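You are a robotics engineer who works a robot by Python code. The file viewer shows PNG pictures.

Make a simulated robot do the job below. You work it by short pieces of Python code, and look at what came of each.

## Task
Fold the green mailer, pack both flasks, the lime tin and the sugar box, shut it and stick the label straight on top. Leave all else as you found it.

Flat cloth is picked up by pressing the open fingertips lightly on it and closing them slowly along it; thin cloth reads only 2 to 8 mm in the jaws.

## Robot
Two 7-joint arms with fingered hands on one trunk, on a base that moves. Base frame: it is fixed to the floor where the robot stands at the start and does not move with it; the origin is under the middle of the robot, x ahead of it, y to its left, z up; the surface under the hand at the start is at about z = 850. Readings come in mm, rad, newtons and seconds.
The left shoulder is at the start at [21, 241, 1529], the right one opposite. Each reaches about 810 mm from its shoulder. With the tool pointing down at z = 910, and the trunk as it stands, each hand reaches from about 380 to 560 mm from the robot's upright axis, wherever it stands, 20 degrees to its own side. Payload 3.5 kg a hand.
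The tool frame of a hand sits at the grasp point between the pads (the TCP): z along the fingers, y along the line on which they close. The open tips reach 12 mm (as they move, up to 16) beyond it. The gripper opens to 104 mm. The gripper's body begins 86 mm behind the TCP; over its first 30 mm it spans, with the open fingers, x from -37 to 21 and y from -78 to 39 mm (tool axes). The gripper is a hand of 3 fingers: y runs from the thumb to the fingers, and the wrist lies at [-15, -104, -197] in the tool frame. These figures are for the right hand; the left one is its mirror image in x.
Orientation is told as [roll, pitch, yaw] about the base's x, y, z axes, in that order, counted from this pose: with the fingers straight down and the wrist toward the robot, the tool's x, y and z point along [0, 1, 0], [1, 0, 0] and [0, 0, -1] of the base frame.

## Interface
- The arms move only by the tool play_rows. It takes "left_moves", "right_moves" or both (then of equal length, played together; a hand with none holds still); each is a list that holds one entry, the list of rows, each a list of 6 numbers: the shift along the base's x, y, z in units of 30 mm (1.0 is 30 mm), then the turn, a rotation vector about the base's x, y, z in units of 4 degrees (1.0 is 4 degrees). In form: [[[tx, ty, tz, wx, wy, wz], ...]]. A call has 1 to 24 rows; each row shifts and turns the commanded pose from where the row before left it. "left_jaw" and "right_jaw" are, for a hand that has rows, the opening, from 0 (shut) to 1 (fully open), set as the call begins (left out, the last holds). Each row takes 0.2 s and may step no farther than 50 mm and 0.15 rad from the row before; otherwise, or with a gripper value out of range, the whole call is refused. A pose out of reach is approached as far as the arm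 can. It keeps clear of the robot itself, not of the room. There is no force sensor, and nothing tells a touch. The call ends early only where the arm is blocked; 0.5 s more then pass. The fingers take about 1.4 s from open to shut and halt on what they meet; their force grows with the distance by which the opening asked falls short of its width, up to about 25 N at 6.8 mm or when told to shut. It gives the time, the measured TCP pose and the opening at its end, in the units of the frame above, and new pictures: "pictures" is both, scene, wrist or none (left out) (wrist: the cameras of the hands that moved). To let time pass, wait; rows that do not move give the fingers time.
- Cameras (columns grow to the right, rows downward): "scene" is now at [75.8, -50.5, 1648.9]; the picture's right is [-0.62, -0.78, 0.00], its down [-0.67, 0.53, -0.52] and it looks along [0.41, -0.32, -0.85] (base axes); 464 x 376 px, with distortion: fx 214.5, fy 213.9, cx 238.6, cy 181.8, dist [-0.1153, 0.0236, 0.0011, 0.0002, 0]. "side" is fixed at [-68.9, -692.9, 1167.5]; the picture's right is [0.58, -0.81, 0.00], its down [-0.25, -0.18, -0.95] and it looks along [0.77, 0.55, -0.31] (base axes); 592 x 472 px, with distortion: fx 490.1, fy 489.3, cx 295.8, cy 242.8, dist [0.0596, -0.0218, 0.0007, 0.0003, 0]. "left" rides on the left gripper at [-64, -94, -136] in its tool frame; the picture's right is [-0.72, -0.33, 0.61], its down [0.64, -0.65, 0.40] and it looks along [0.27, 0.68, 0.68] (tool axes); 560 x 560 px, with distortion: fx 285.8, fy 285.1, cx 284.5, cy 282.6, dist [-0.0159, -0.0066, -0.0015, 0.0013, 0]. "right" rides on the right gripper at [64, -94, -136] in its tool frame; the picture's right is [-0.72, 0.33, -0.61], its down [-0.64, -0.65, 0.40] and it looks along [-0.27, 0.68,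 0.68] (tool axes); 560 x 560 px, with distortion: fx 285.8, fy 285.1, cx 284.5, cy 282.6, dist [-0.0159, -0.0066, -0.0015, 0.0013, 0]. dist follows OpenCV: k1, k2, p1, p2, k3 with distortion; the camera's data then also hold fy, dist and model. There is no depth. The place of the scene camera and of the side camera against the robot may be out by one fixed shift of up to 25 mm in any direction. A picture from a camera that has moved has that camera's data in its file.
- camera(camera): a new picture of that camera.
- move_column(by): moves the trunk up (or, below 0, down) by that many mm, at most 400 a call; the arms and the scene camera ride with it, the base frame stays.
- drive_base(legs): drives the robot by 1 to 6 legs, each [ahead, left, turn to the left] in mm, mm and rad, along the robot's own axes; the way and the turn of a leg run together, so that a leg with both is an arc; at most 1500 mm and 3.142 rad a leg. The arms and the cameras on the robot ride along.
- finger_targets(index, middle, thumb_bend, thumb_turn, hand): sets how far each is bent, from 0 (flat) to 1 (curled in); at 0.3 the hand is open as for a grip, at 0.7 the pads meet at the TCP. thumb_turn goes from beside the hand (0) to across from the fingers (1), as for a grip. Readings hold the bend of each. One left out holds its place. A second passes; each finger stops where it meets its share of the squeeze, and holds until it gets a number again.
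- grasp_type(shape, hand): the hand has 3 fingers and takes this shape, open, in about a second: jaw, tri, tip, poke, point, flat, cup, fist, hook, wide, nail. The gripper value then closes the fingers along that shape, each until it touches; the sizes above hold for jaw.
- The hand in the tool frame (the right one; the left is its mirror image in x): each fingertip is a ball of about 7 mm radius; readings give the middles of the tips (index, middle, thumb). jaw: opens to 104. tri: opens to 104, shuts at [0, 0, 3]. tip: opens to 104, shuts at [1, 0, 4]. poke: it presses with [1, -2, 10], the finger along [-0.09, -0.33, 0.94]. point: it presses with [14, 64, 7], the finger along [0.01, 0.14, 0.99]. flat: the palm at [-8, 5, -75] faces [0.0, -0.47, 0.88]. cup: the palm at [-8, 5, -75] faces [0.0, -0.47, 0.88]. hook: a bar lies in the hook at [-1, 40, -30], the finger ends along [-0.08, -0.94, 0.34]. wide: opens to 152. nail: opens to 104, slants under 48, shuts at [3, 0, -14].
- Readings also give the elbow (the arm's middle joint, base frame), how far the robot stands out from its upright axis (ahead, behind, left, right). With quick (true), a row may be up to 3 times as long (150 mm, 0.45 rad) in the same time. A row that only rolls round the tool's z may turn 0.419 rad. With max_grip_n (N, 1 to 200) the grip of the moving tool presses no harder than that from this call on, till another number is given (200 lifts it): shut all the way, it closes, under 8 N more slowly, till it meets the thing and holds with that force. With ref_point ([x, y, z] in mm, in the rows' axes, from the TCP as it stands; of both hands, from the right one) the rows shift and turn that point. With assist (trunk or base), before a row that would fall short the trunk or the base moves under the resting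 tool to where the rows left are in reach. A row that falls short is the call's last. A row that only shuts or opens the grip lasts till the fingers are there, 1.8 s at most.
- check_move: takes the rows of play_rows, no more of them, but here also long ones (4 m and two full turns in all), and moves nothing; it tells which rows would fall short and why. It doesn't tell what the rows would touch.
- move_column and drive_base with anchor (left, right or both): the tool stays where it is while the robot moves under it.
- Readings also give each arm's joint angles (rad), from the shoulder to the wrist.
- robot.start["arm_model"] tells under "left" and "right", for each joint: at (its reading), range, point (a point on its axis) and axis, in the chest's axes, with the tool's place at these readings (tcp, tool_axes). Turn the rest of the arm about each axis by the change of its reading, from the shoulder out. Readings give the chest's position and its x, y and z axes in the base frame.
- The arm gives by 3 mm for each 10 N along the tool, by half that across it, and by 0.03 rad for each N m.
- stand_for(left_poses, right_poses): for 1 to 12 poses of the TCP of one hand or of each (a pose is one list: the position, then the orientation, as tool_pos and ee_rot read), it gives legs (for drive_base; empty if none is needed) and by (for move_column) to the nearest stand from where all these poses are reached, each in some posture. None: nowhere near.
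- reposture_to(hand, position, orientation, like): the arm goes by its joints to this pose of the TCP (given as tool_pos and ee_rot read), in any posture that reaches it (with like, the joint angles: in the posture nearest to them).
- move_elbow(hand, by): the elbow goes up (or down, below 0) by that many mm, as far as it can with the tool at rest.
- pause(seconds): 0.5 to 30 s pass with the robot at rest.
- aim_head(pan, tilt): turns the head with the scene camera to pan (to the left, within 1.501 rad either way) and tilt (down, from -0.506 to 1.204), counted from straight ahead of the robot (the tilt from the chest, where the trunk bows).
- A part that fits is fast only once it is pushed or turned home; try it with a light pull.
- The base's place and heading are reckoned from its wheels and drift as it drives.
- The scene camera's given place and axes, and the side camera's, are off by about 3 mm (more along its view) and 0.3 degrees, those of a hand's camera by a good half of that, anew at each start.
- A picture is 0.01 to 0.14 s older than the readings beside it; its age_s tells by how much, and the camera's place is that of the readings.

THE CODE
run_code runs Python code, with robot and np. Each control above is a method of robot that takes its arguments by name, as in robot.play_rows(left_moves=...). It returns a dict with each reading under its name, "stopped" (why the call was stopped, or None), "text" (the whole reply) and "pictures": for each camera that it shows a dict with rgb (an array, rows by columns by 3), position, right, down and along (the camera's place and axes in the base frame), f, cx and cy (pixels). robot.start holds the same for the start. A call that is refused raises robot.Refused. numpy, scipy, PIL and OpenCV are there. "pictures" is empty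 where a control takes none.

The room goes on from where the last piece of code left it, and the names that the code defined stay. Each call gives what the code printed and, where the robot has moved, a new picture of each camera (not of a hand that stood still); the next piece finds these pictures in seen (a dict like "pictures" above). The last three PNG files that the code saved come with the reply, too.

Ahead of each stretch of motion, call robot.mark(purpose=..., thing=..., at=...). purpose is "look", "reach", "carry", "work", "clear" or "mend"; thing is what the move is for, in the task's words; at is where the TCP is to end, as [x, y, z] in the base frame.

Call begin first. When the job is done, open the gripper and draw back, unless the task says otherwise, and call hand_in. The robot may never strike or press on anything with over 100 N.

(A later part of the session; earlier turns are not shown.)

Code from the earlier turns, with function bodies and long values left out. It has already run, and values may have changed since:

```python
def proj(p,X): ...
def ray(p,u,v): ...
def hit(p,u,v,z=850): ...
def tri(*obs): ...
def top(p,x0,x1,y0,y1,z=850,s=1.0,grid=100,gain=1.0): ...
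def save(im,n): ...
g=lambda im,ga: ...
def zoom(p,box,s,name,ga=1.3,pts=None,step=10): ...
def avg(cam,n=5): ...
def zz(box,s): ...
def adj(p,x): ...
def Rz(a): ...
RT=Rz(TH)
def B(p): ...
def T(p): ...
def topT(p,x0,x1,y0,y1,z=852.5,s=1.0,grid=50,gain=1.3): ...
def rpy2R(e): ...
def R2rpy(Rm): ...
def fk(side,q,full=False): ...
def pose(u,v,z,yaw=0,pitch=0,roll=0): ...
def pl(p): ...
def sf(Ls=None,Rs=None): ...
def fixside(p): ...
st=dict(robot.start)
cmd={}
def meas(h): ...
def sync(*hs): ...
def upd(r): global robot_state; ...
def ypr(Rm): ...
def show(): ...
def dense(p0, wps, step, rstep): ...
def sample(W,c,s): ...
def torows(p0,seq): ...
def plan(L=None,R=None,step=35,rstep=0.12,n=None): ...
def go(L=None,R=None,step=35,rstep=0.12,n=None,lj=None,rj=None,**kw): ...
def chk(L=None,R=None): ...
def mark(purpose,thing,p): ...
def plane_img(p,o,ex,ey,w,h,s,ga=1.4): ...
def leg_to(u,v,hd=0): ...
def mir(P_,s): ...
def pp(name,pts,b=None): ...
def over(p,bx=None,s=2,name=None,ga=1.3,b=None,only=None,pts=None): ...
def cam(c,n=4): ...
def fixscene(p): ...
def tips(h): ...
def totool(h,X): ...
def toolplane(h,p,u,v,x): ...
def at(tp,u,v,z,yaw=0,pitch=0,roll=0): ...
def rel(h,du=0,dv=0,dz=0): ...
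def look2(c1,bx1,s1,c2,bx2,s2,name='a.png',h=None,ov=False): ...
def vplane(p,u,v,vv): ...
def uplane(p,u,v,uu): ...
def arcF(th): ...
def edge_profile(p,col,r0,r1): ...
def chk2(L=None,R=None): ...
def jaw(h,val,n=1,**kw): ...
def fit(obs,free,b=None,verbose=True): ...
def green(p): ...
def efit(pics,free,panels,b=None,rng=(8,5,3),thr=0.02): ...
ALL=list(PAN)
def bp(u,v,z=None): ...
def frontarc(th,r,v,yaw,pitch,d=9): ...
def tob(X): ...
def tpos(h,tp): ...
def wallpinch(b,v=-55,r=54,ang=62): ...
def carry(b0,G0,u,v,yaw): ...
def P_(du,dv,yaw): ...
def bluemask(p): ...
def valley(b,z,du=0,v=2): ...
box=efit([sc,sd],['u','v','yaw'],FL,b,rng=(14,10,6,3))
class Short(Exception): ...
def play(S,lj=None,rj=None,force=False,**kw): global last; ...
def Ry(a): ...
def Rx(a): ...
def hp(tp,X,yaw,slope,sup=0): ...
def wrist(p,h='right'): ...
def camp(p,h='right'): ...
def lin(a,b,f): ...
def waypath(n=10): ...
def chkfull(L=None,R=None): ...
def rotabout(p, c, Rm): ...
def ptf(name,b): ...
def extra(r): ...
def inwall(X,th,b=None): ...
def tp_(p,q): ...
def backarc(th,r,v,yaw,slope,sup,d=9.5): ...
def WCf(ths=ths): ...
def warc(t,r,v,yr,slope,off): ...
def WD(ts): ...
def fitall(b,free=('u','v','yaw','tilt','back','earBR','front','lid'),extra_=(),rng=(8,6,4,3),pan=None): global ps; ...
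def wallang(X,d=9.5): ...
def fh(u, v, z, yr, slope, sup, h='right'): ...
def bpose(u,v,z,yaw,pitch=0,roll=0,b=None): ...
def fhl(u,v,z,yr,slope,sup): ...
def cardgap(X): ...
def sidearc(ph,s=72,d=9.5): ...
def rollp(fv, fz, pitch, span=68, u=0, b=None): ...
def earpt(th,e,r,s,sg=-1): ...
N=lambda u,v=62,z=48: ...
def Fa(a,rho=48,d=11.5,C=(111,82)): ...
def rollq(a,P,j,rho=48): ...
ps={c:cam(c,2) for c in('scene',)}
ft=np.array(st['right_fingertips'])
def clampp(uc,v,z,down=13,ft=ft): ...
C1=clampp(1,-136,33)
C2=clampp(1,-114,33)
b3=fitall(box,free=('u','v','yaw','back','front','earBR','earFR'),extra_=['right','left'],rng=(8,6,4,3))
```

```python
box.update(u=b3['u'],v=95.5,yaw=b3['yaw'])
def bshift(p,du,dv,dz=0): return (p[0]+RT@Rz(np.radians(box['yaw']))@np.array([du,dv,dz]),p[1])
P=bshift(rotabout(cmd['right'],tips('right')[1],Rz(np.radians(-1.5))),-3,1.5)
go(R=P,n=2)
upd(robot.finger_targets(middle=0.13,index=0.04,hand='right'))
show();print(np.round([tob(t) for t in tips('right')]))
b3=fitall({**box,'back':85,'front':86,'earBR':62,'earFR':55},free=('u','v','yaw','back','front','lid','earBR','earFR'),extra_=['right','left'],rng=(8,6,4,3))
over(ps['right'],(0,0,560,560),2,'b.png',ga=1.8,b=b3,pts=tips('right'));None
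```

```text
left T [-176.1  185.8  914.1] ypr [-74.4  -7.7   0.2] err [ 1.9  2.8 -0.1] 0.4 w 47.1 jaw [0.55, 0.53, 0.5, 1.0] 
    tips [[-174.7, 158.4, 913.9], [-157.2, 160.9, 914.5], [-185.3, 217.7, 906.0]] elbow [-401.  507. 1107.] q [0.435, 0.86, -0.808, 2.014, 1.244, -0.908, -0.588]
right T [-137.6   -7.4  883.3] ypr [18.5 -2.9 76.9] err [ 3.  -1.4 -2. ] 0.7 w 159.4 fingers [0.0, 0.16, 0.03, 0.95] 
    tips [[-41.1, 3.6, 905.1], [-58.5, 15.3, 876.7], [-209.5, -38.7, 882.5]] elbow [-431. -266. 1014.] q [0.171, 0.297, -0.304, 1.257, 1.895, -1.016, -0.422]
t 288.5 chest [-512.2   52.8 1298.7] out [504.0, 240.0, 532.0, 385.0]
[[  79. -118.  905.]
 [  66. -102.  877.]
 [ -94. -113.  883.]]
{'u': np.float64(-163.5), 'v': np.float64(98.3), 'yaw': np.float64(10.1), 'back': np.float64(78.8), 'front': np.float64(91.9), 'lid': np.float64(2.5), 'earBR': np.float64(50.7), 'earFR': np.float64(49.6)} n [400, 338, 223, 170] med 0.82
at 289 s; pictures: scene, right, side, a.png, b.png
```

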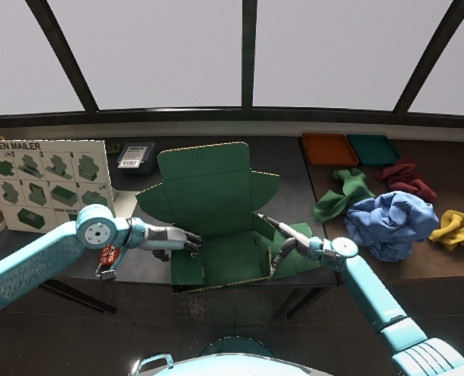

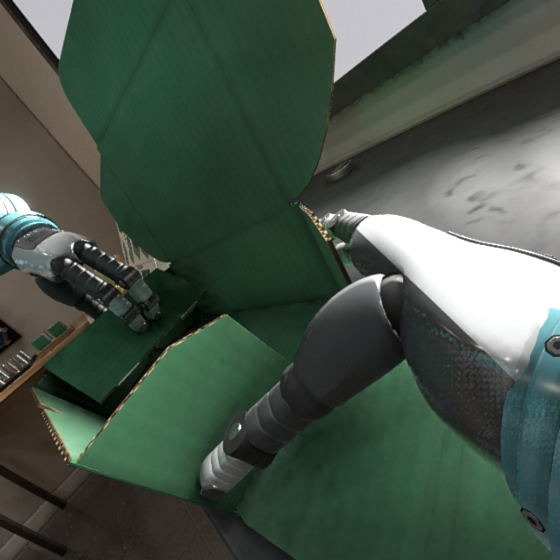

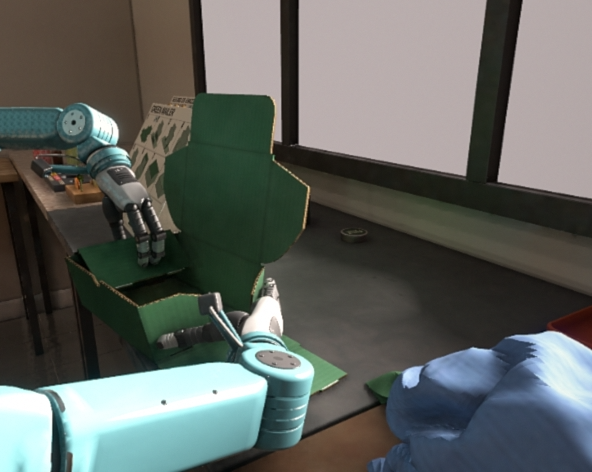

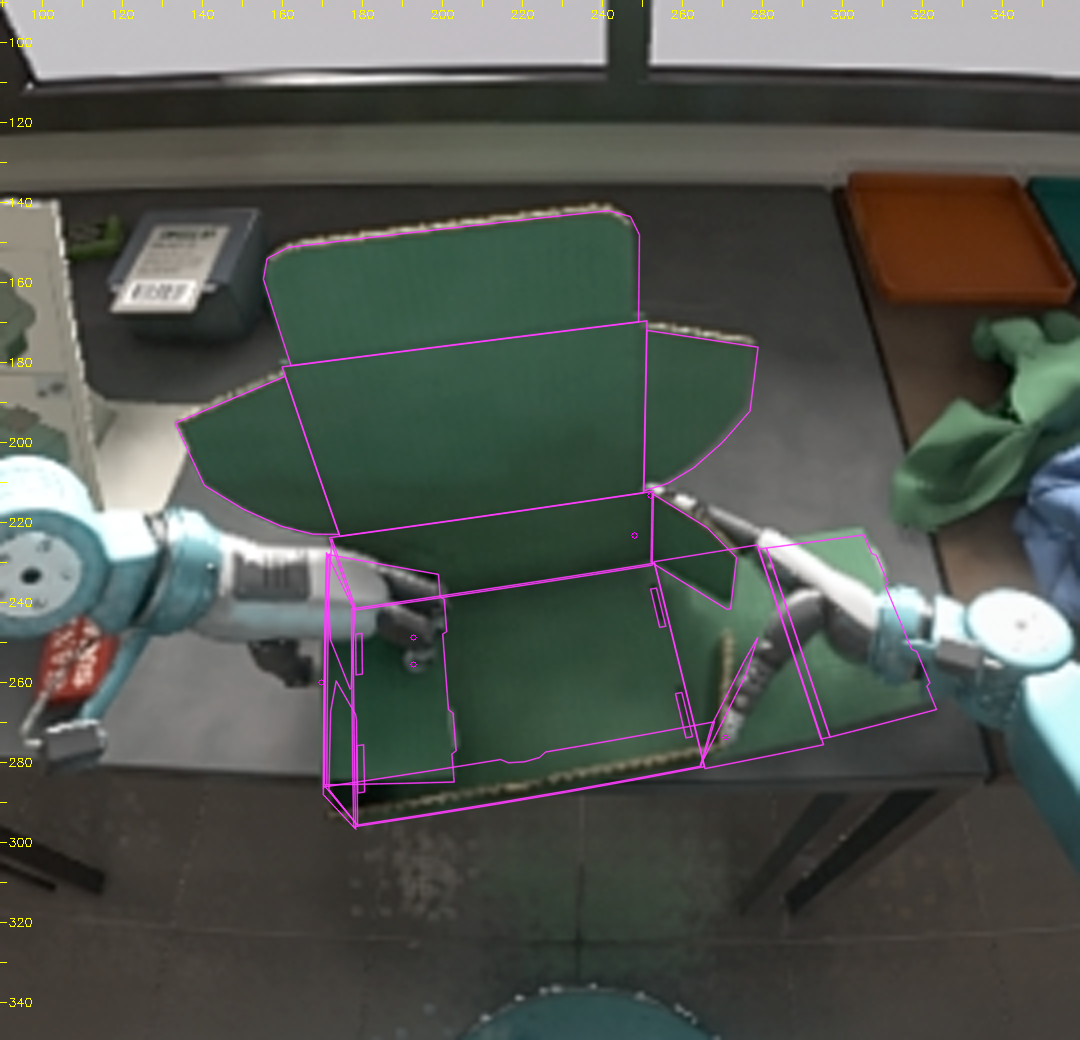

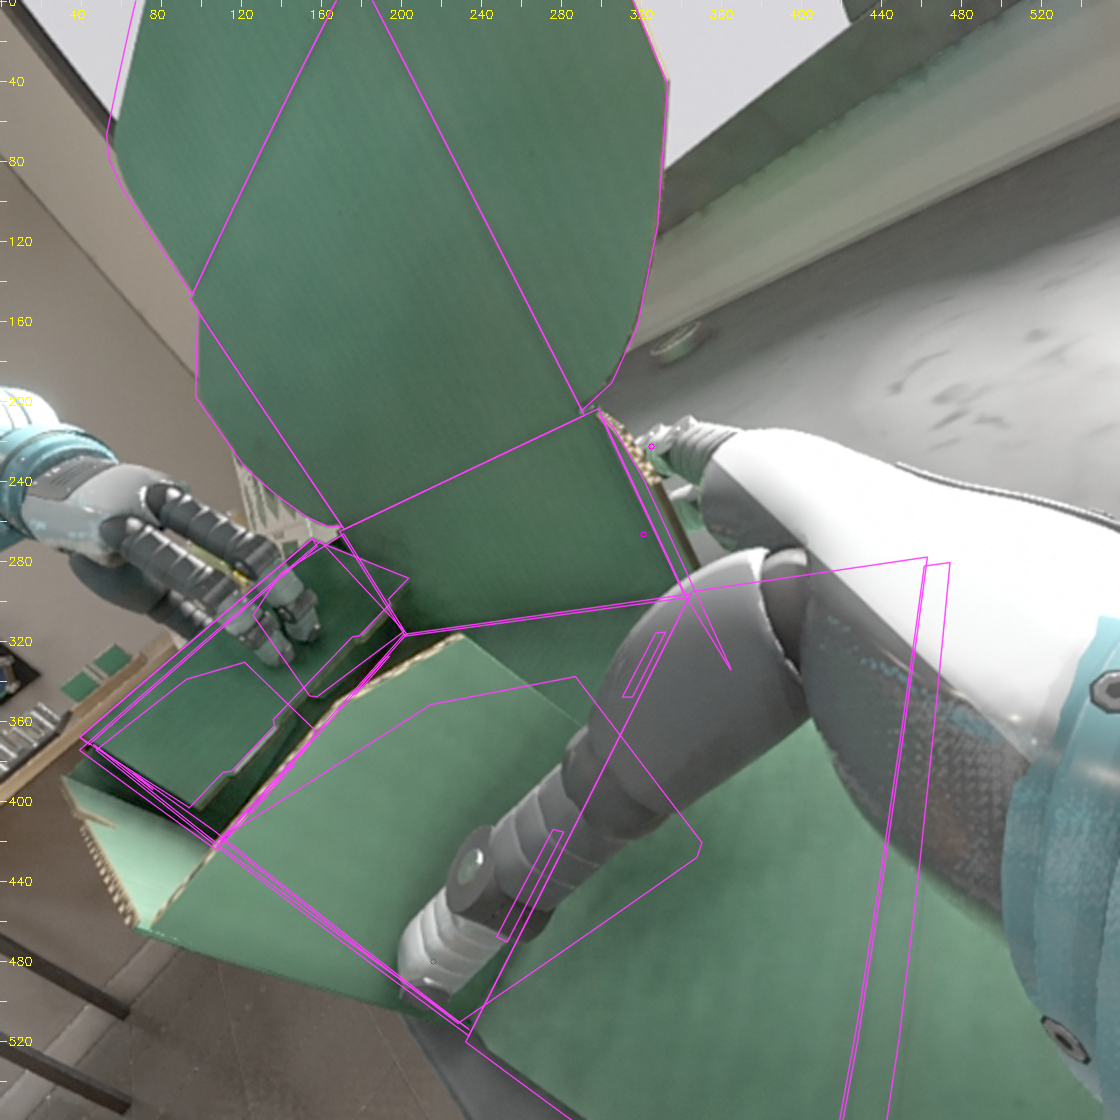

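```python
b3=efit(list(ps.values()),['u','v','yaw','back','front','lid','earBR','earFR'],ALL,{**b3,'front':79,'earFR':72},rng=(8,5,3))
box.update({k:b3[k] for k in('u','v','yaw','back','front','lid','earBR','earFR')})
def clampt(ut,vt,z,lead,down=13):   # thumb tip at (ut,vt), the fingers trail by the angle lead
    p=clampp(ut+91,vt,z,down);return rotabout(p,bp(ut,vt,851.5+z),Rz(np.radians(-lead)))
mark('mend','front and back wall of the green mailer',clampt(-86,-106,32,4))
go(L=rel('left',0,0,-7),n=2)
upd(robot.finger_targets(middle=0.0,index=0.0,hand='right'))
W=[clampt(-74,-134,32,0),clampt(-98,-132,32,4),clampt(-101,-105,32,12)]
for p in W: print([np.round(tob(tp_(p,q))) for q in ft],np.round(wrist(p)))
go(R=W,step=14,rstep=0.08)
show();print(np.round([tob(t) for t in tips('right')]))
b3=fitall({**box,'earFR':55,'earBR':55},free=('u','v','yaw','back','front','lid','earBR','earFR'),extra_=['right','left'],rng=(8,6,4,3))
over(ps['right'],(0,0,560,560),2,'b.png',ga=1.8,b=b3,pts=tips('right'));None
```

```text
{'u': np.float64(-163.6), 'v': np.float64(98.3), 'yaw': np.float64(10.1), 'back': np.float64(79.4), 'front': np.float64(78.5), 'lid': np.float64(0.9), 'earBR': np.float64(50.2), 'earFR': np.float64(71.1)} n [404, 373, 229, 238] med 0.87
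[array([ 100., -137.,  907.]), array([ 108., -134.,  883.]), array([ -74., -134.,  883.])] [-192. -238.  909.]
[array([  75., -147.,  907.]), array([  84., -145.,  883.]), array([ -98., -132.,  883.])] [-230. -241.  909.]
[array([  68., -144.,  907.]), array([  77., -143.,  883.]), array([-101., -105.,  883.])] [-264. -214.  909.]
left T [-175.   184.7  908.5] ypr [-74.5  -8.    0.4] err [3.  1.6 1.3] 0.4 w 49.3 jaw [0.53, 0.52, 0.49, 1.0] 
    tips [[-173.2, 154.3, 908.9], [-156.0, 159.1, 909.3], [-183.6, 217.9, 900.8]] elbow [-400.  506. 1106.] q [0.428, 0.852, -0.813, 1.998, 1.244, -0.892, -0.606]
right T [-167.8  -15.   880.8] ypr [ 2.9 -2.8 76.4] err [ 1.4 -1.3 -3.5] 0.6 w 156.7 fingers [0.0, 0.0, 0.12, 0.99] 
    tips [[-72.3, -31.4, 902.7], [-61.0, -31.0, 880.1], [-241.7, -25.2, 873.8]] elbow [-521. -262. 1007.] q [-0.133, 0.272, -0.208, 1.557, 1.852, -0.738, -0.4]
t 292.6 chest [-512.4   52.7 1298.8] out [484.0, 240.0, 530.0, 378.0]
[[  67. -144.  903.]
 [  78. -145.  880.]
 [ -99. -108.  874.]]
{'u': np.float64(-162.5), 'v': np.float64(96.2), 'yaw': np.float64(10.2), 'back': np.float64(75.0), 'front': np.float64(78.2), 'lid': np.float64(6.7), 'earBR': np.float64(54.9), 'earFR': np.float64(48.8)} n [415, 352, 249, 207] med 0.89
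at 293 s; pictures: scene, right, left, side, a.png, b.png
```

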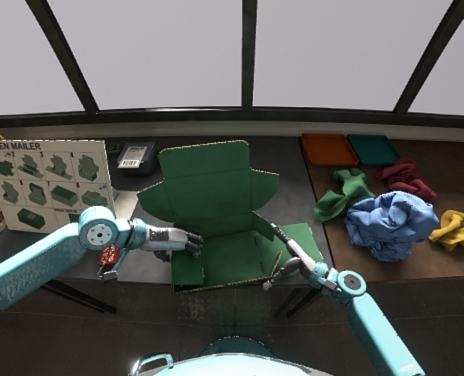

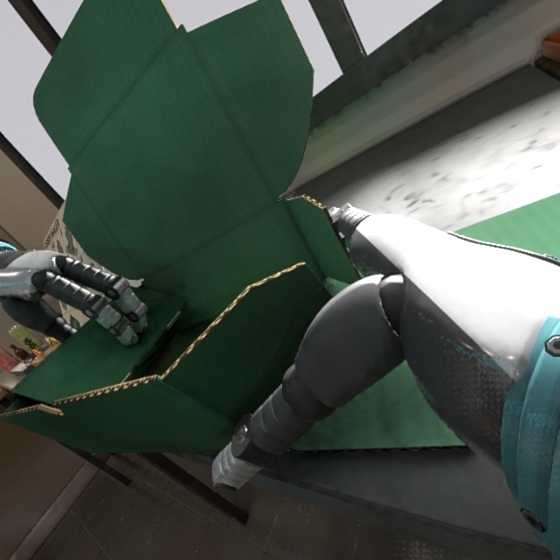

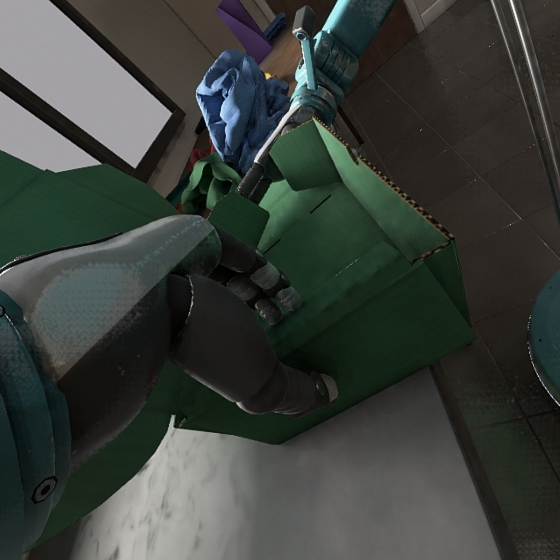

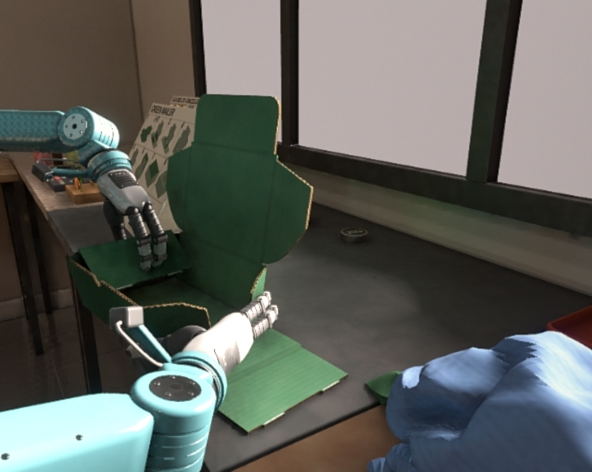

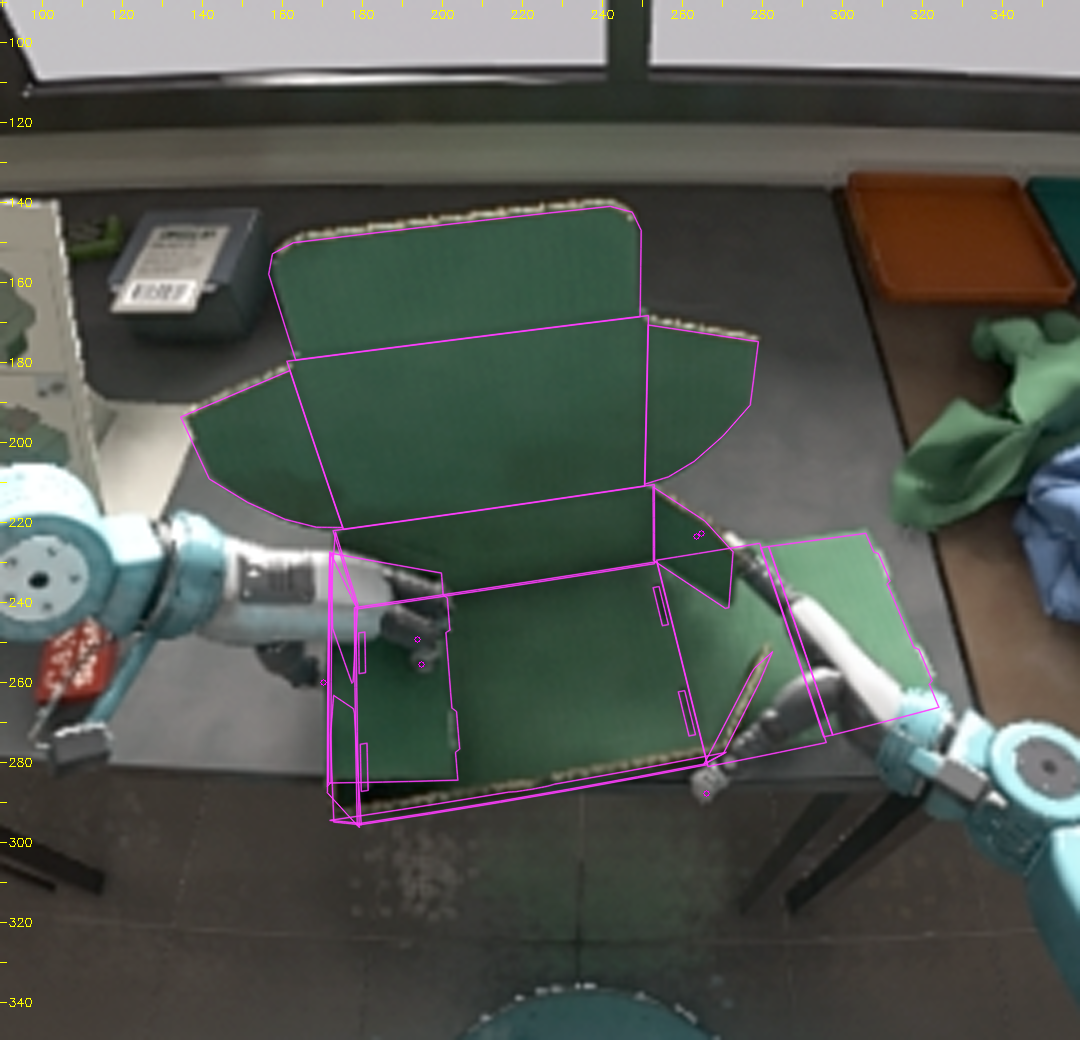

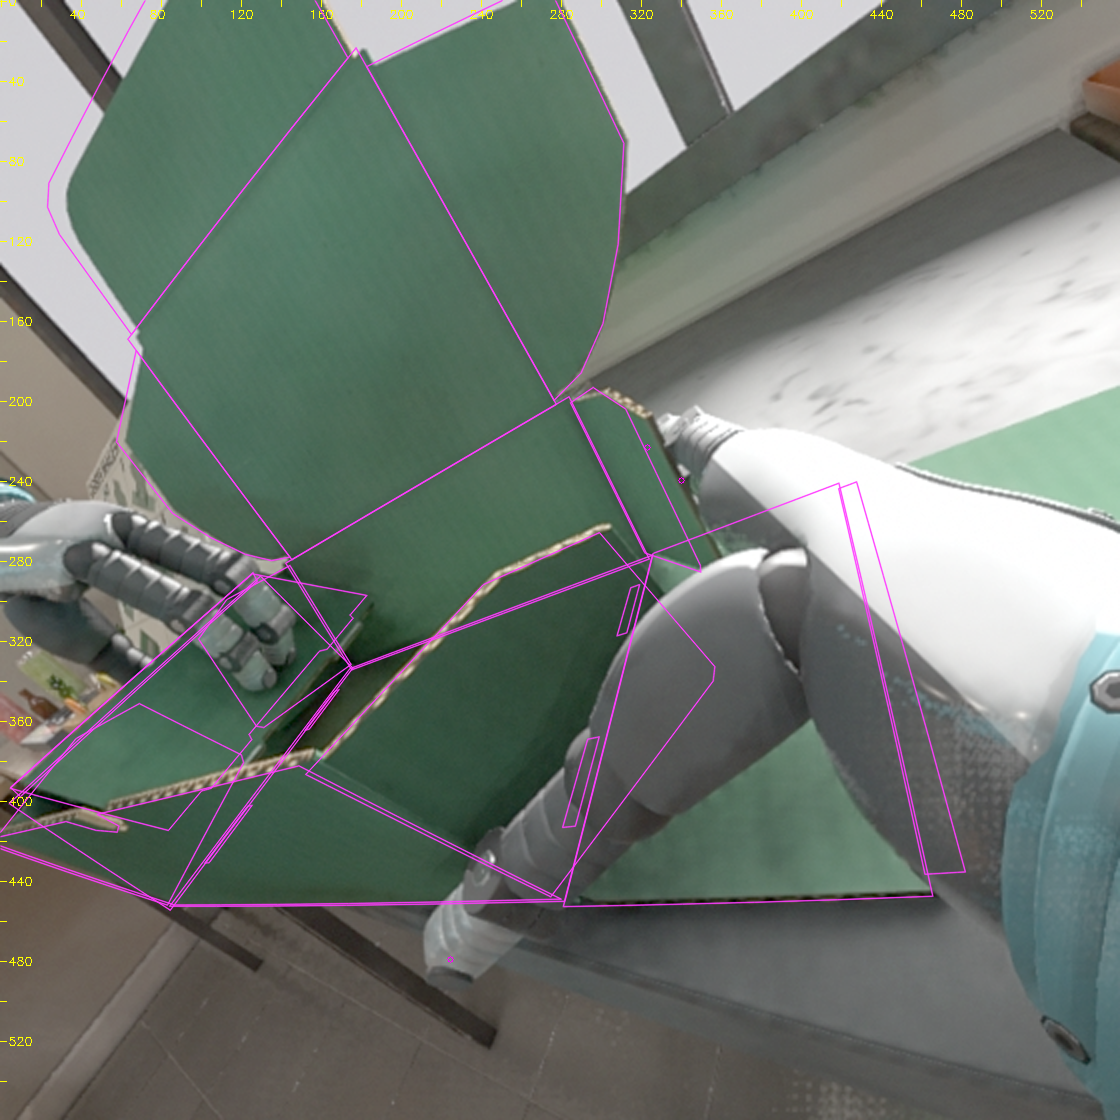

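```python
box.update(u=-163,v=97.5,yaw=10.1)
ft=np.array(st['right_fingertips']);print(ft)
def clampt(ut,vt,z,lead,down=13):
    L=np.linalg.norm(ft[1]-ft[2]);p=clampp(ut+L/2,vt,z,down,ft);return rotabout(p,bp(ut,vt,851.5+z),Rz(np.radians(-lead)))
go(L=rel('left',0,0,-7),R=clampt(-96,-104,33,12),n=2)
go(R=[clampt(-86,-104,33,11),clampt(-85,-104,33,4.5)],step=5,rstep=0.04)
show();print(np.round([tob(t) for t in tips('right')]))
b3=fitall({**box,'front':88,'back':79,'lid':1,'earFR':55,'earBR':60},free=('u','v','yaw','back','front','earBR','earFR'),extra_=['right','left'],rng=(8,6,4,3))
over(ps['right'],(0,0,560,560),2,'b.png',ga=1.8,b=b3,pts=tips('right'));None
```

```text
[[ 11.8  95.5 -24.8]
 [-10.7 105.7 -19.5]
 [ -4.9 -74.6  -5.5]]
left T [-173.9  183.8  902.8] ypr [-74.3  -8.2   0.6] err [4.1 0.8 2.6] 0.7 w 49.4 jaw [0.53, 0.52, 0.49, 1.0] 
    tips [[-172.0, 153.5, 903.3], [-154.7, 156.3, 903.4], [-182.6, 217.0, 894.9]] elbow [-401.  505. 1105.] q [0.419, 0.848, -0.815, 1.984, 1.243, -0.876, -0.62]
right T [-155.9   -4.4  885.5] ypr [10.1 -0.6 76.8] err [ 0.4 -4.4 -3.6] 0.4 w 161.9 fingers [0.0, 0.0, 0.04, 1.0] 
    tips [[-56.9, -9.8, 903.8], [-48.0, -7.0, 880.7], [-231.7, -28.7, 876.2]] elbow [-485. -270. 1006.] q [-0.003, 0.307, -0.279, 1.484, 1.824, -0.822, -0.3]
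t 295.0 chest [-512.5   52.1 1298.8] out [497.0, 240.0, 529.0, 390.0]
[[  86. -124.  904.]
 [  95. -123.  881.]
 [ -90. -112.  876.]]
{'u': np.float64(-157.7), 'v': np.float64(96.6), 'yaw': np.float64(12.1), 'back': np.float64(78.4), 'front': np.float64(81.8), 'earBR': np.float64(64.2), 'earFR': np.float64(57.4)} n [424, 334, 304, 195] med 0.99
at 295 s; pictures: scene, right, left, side, a.png, b.png
```

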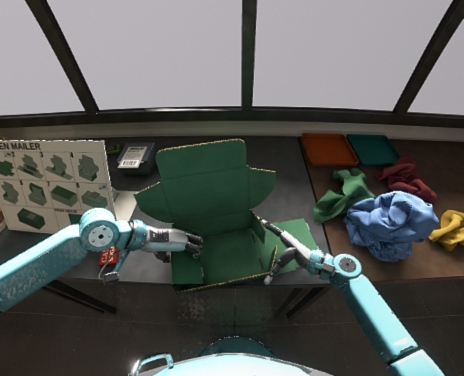

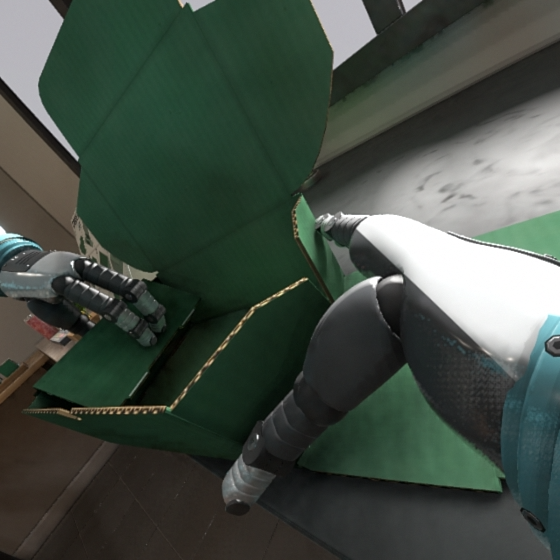

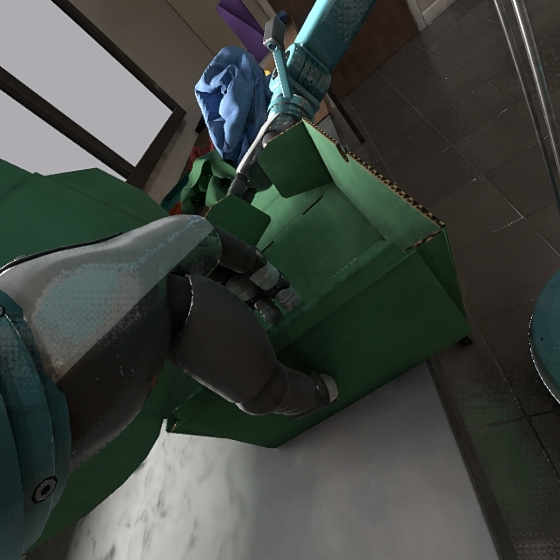

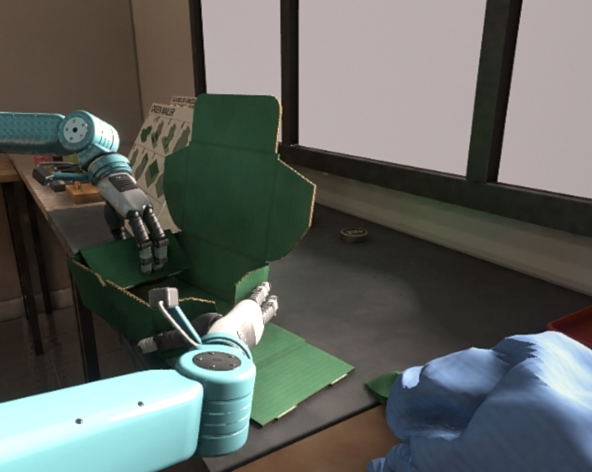

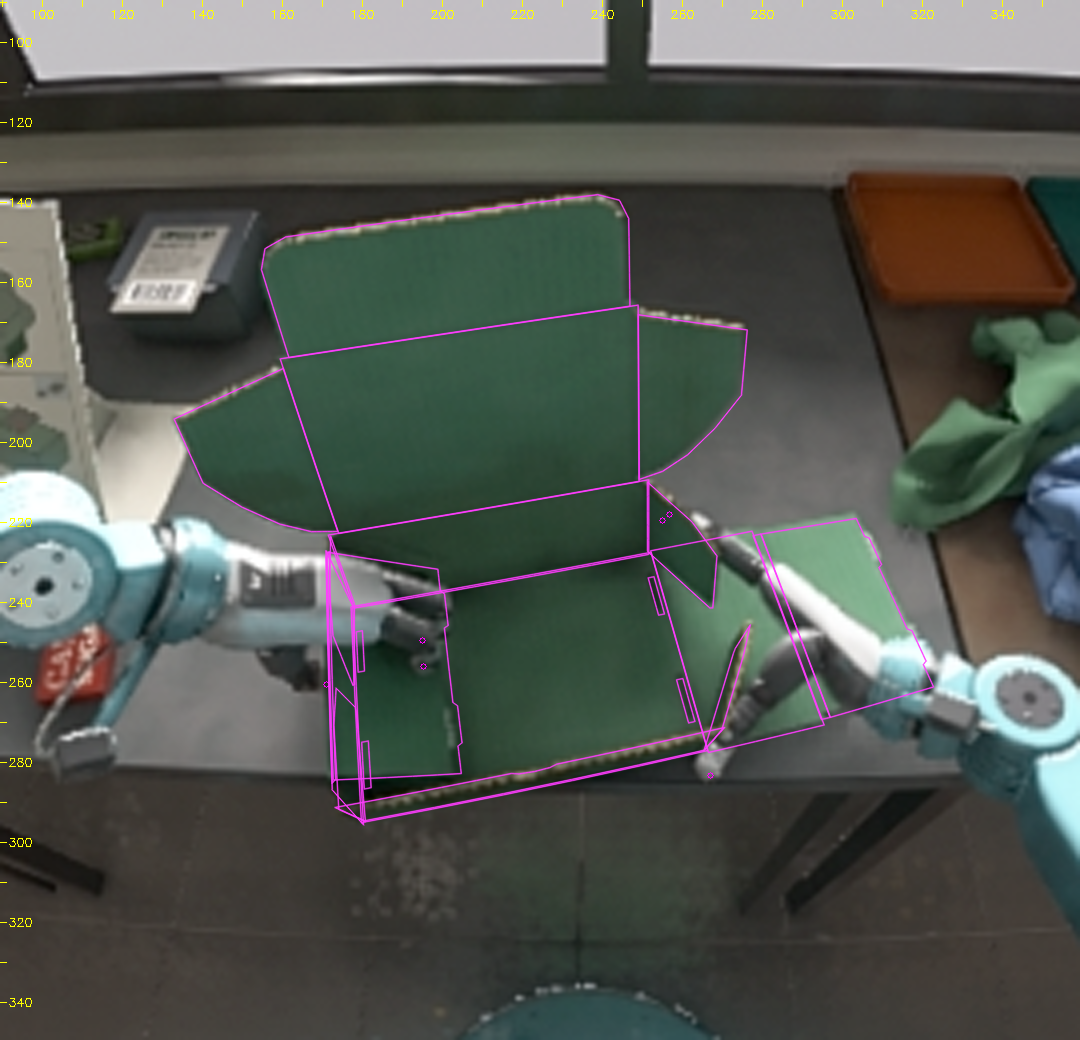

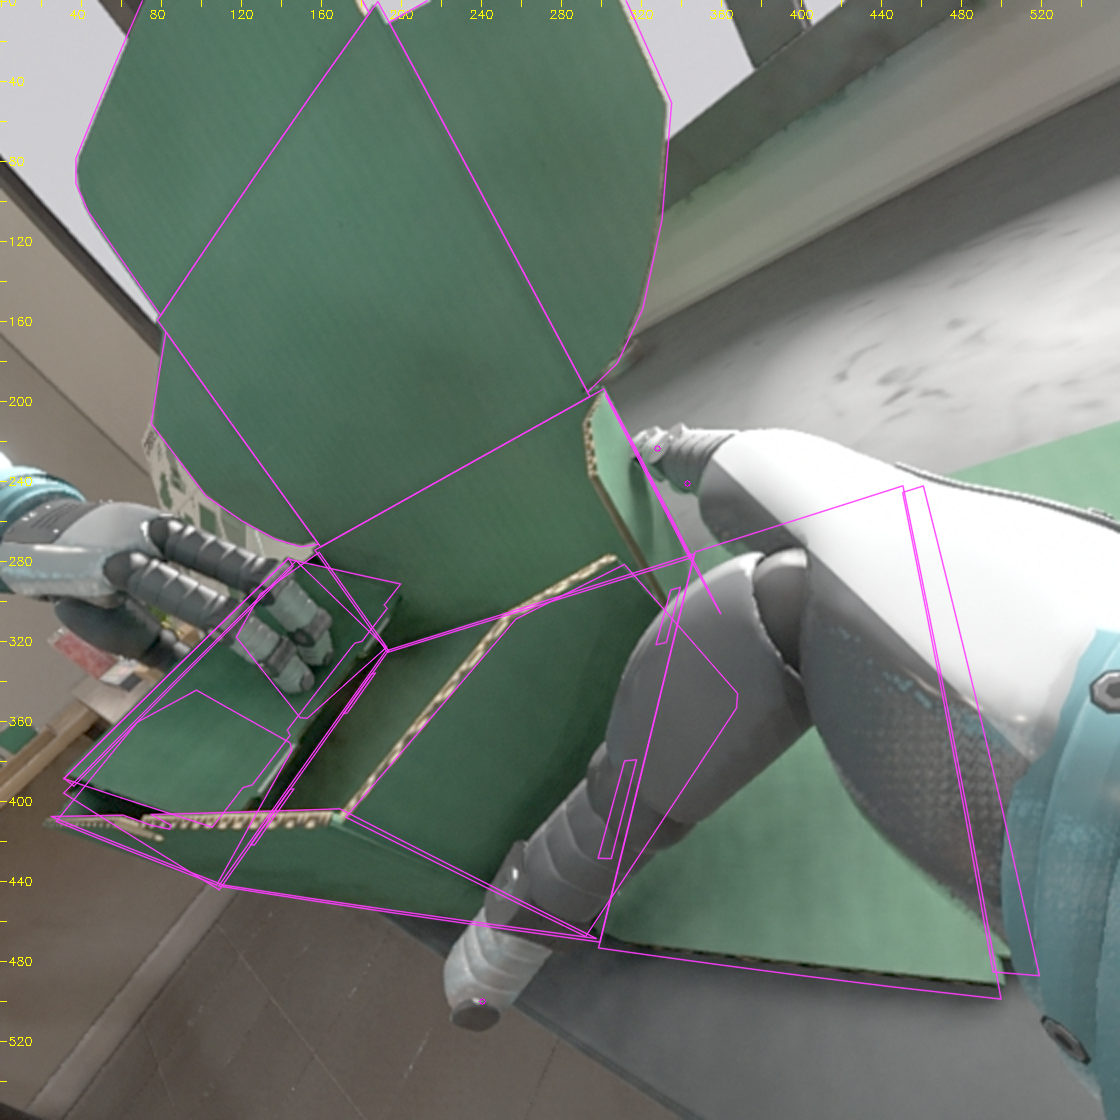

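```python
box.update({k:b3[k] for k in('u','v','yaw','back','front','earBR','earFR')},lid=1)
print(np.round([tob(t) for t in tips('left')]))
def rollq(a,P,j,rho=48,u=4): return rollp(*Fa(a,rho),P,14+104*j,u)
mark('work','left inner wall of the green mailer',rollq(178,0,0.1))
go(L=[rollq(142,4,0.38)],step=6,rstep=0.05,lj=0.38)
show();print(np.round([tob(t) for t in tips('left')]))
if np.linalg.norm(meas('left')[0]-cmd['left'][0])<6:
    go(L=[rollq(156,1,0.29)],step=6,rstep=0.05,lj=0.29)
    show();print(np.round([tob(t) for t in tips('left')]))
b3=fitall({**box,'rollL':65,'inL':88},free=('u','v','yaw','back','front','outL','inL'),extra_=['right','left'],rng=(8,6,4,3))
over(ps['right'],(0,220,280,500),4,'b.png',ga=2.2,b=b3,pts=tips('left'));None
```

```text
[[ -2.  59. 903.]
 [ 15.  58. 903.]
 [  1. 123. 895.]]
left T [-175.5  193.1  903.9] ypr [-77.6  -4.2   0.3] err [ 1.1 -1.  -1. ] 0.5 w 47.3 jaw [0.53, 0.52, 0.52, 1.0] 
    tips [[-174.7, 162.4, 903.3], [-157.9, 164.8, 903.6], [-182.5, 225.2, 898.5]] elbow [-386.  503. 1108.] q [0.476, 0.845, -0.84, 1.974, 1.253, -0.969, -0.637]
right T [-1.559e+02 -1.000e-01  8.870e+02] ypr [10.  -0.6 76.8] err [ 0.4 -0.  -2.1] 0.4 w 161.3 fingers [0.0, 0.0, 0.07, 1.0] 
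    tips [[-55.5, -6.6, 905.8], [-48.0, -2.8, 882.2], [-227.5, -25.7, 868.6]] elbow [-480. -267. 1007.] q [-0.005, 0.302, -0.283, 1.487, 1.82, -0.815, -0.302]
t 296.4 chest [-512.1   52.6 1298.8] out [497.0, 240.0, 528.0, 388.0]
[[ -3.  68. 903.]
 [ 14.  67. 904.]
 [  3. 131. 898.]]
left T [-174.7  196.1  902.8] ypr [-77.9  -1.9   0.3] err [ 2.7 -1.7  4.9] 1.0 w 47.8 jaw [0.54, 0.53, 0.52, 1.0] 
    tips [[-174.0, 165.5, 901.0], [-158.0, 167.6, 901.3], [-182.0, 228.4, 898.7]] elbow [-383.  504. 1109.] q [0.496, 0.836, -0.853, 1.974, 1.222, -1.009, -0.607]
right T [-1.569e+02 -8.000e-01  8.873e+02] ypr [10.2 -0.9 76.9] err [-0.6 -0.8 -1.8] 0.2 w 157.1 fingers [0.01, 0.0, 0.02, 1.0] 
    tips [[-61.7, -2.9, 904.7], [-49.0, -3.2, 882.9], [-228.4, -25.0, 873.8]] elbow [-479. -268. 1008.] q [-0.002, 0.3, -0.281, 1.477, 1.827, -0.824, -0.311]
t 297.3 chest [-512.8   51.9 1298.9] out [497.0, 240.0, 525.0, 388.0]
[[ -1.  71. 901.]
 [ 15.  70. 901.]
 [  4. 134. 899.]]
{'u': np.float64(-160.9), 'v': np.float64(105.0), 'yaw': np.float64(11.4), 'back': np.float64(78.9), 'front': np.float64(81.7), 'outL': np.float64(85.2), 'inL': np.float64(279.5)} n [410, 332, 282, 160] med 0.98
at 297 s; pictures: scene, left, side, a.png, b.png
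```

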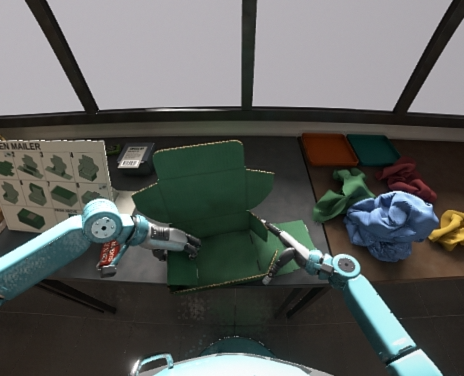

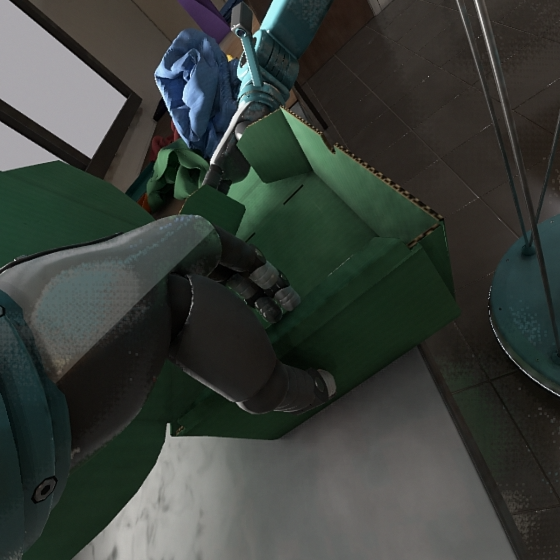

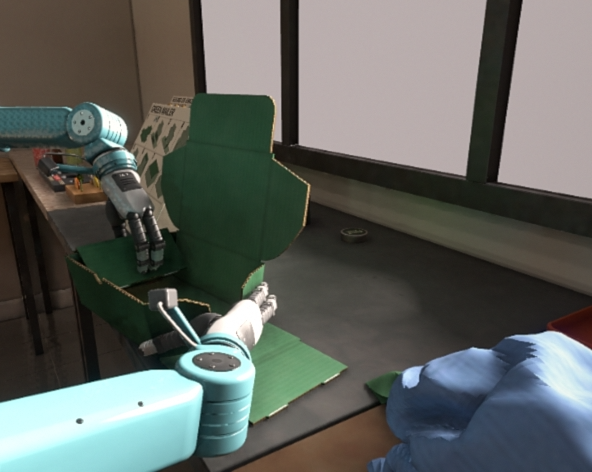

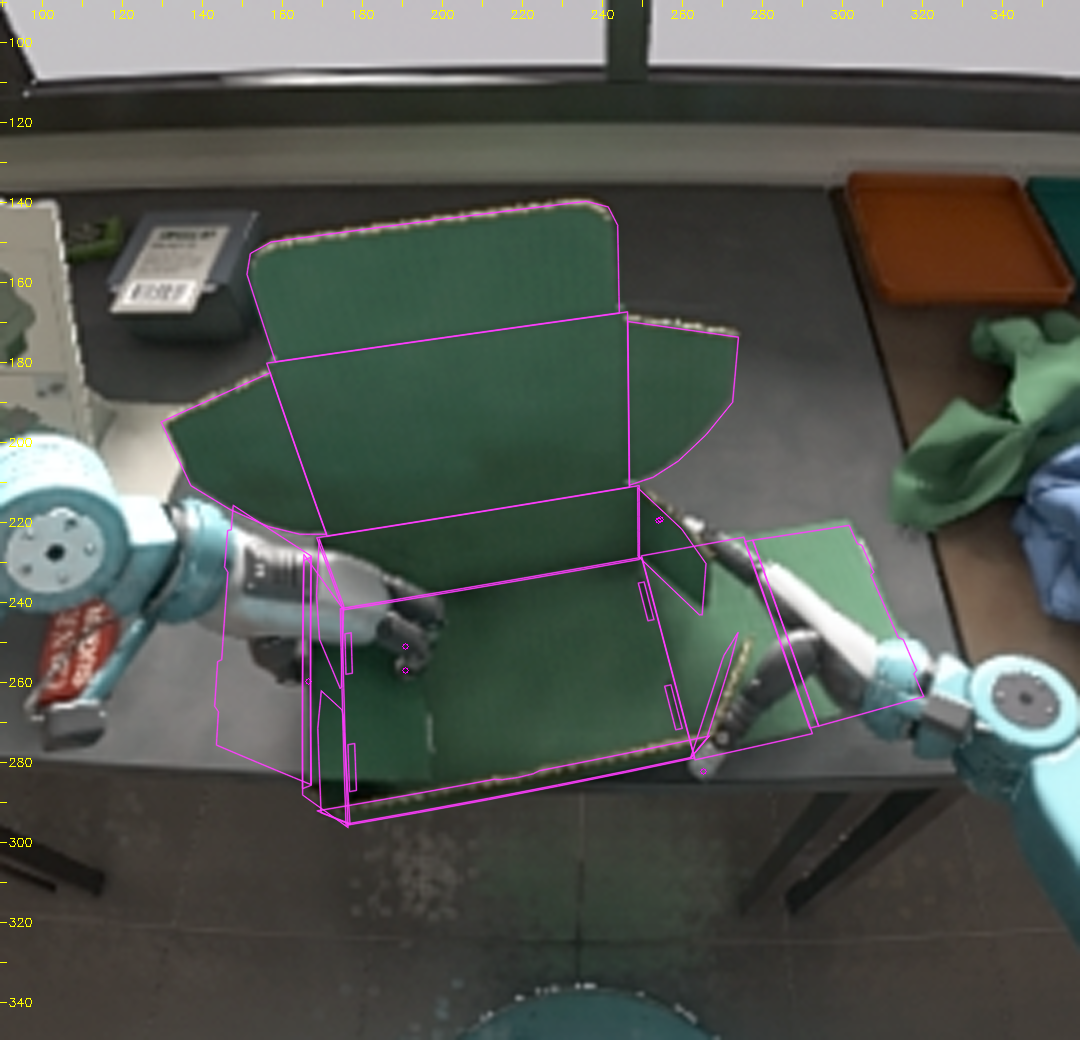

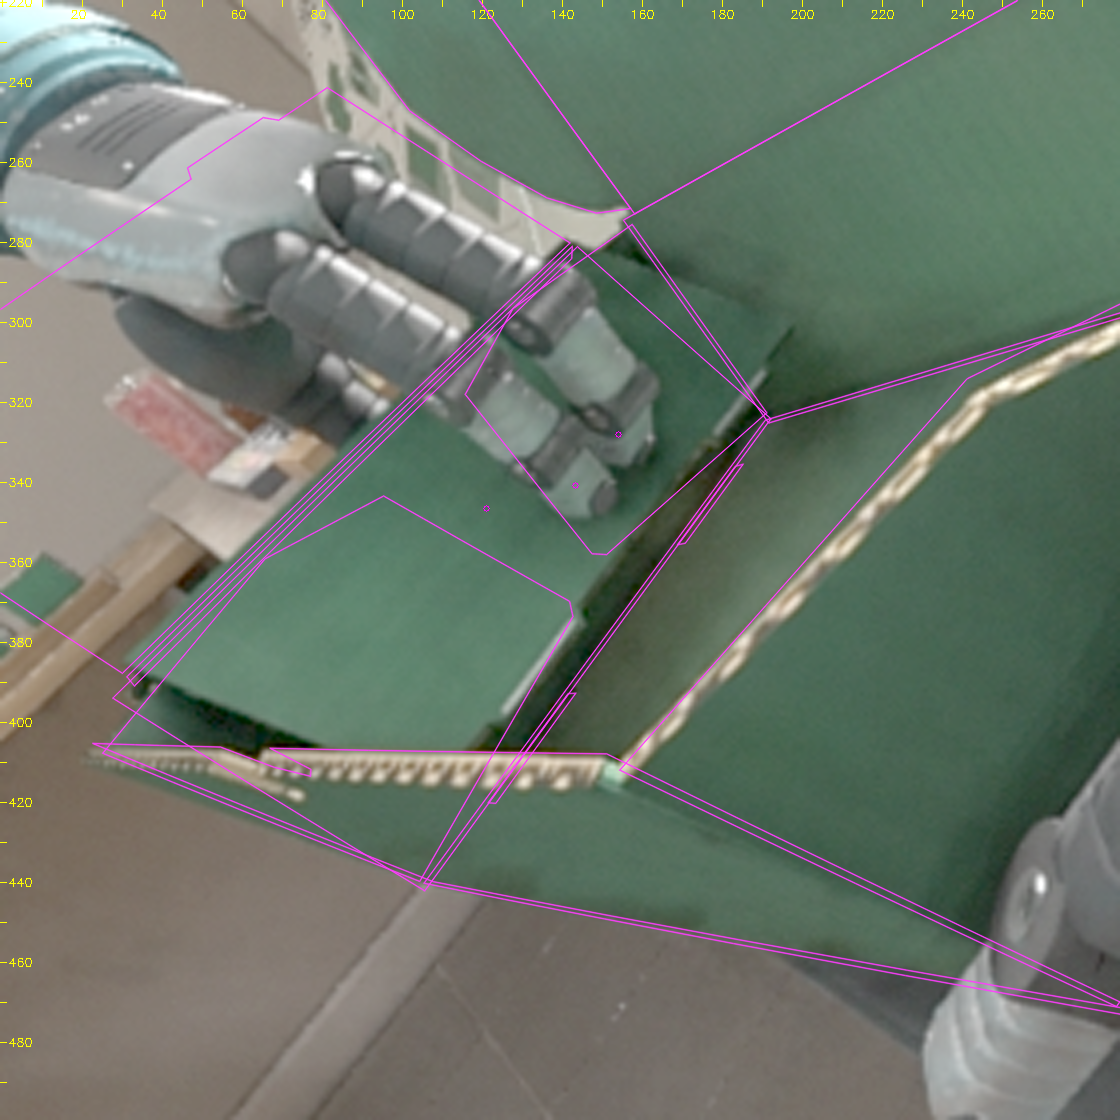

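```python
box.update(u=-160.9,v=105,yaw=11.4,back=79,front=81,outL=89,rollL=45,inL=92,earFR=52,earBR=60)
def avg(c,n=4):
    P=[robot.camera(camera=c)['pictures'][c] for i in range(n)];p=dict(P[0]);p['rgb']=np.mean([q['rgb'].astype(float) for q in P],0);return p
pl=avg('left');pr=avg('right')
a=zoom(pl,(350,190,470,330),8,None,2.2);b=over(pl,(350,190,470,330),8,None,2.2,only=['outL','rollL','inL','earFL','front'])
save(np.hstack([a,b]),'a.png')
a=zoom(pl,(150,370,270,460),8,None,2.4);b=over(pl,(150,370,270,460),8,None,2.4,only=['outL','rollL','inL','earBL','back'])
save(np.hstack([a,b]),'b.png')
a=zoom(pr,(10,350,110,430),9,None,2.4);b=zoom(pr,(110,260,210,340),9,None,2.4)
save(np.hstack([a,b]),'c.png')
print(last['text'][-900:])
```

```text
.53, 0.52, 1.0]
left_fingertips: [[-5.8, 30.0, 2.8], [10.3, 31.3, 2.6], [-0.4, -33.2, 3.0]]
left_joint angles: [0.496, 0.836, -0.853, 1.974, 1.222, -1.009, -0.607]
left_elbow: [304.0, 277.3, 1108.9]
right_tool_pos: [324.7, -275.2, 887.3]
right_ee_rot: [1.342, -0.015, -0.206]
right_width: 157.1
right_shape: fingers
right_bend: [0.01, 0.0, 0.02, 1.0]
right_fingertips: [[11.3, 93.6, -22.0], [-10.7, 105.7, -19.5], [-14.6, -74.8, -8.0]]
right_joint angles: [-0.002, 0.3, -0.281, 1.477, 1.827, -0.824, -0.311]
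right_elbow: [-74.0, -402.7, 1008.1]
left joints allow a turn about the tool's z of: [3.142, -2.443]
trunk travel left (down, up): [-394.0, 360.0]
robot x, y, heading: [-6.8, -81.7, -0.383]
stands out: [497.0, 240.0, 525.0, 388.0]
chest position: [14.5, -93.0, 1298.9]
chest axes: [[0.9267, -0.3704, -0.0642], [0.3712, 0.9286, 0.0006], [0.0594, -0.0243, 0.9979]]
head pan, tilt: [0.002, 0.85]
at 297 s; pictures: a.png, b.png, c.png
```

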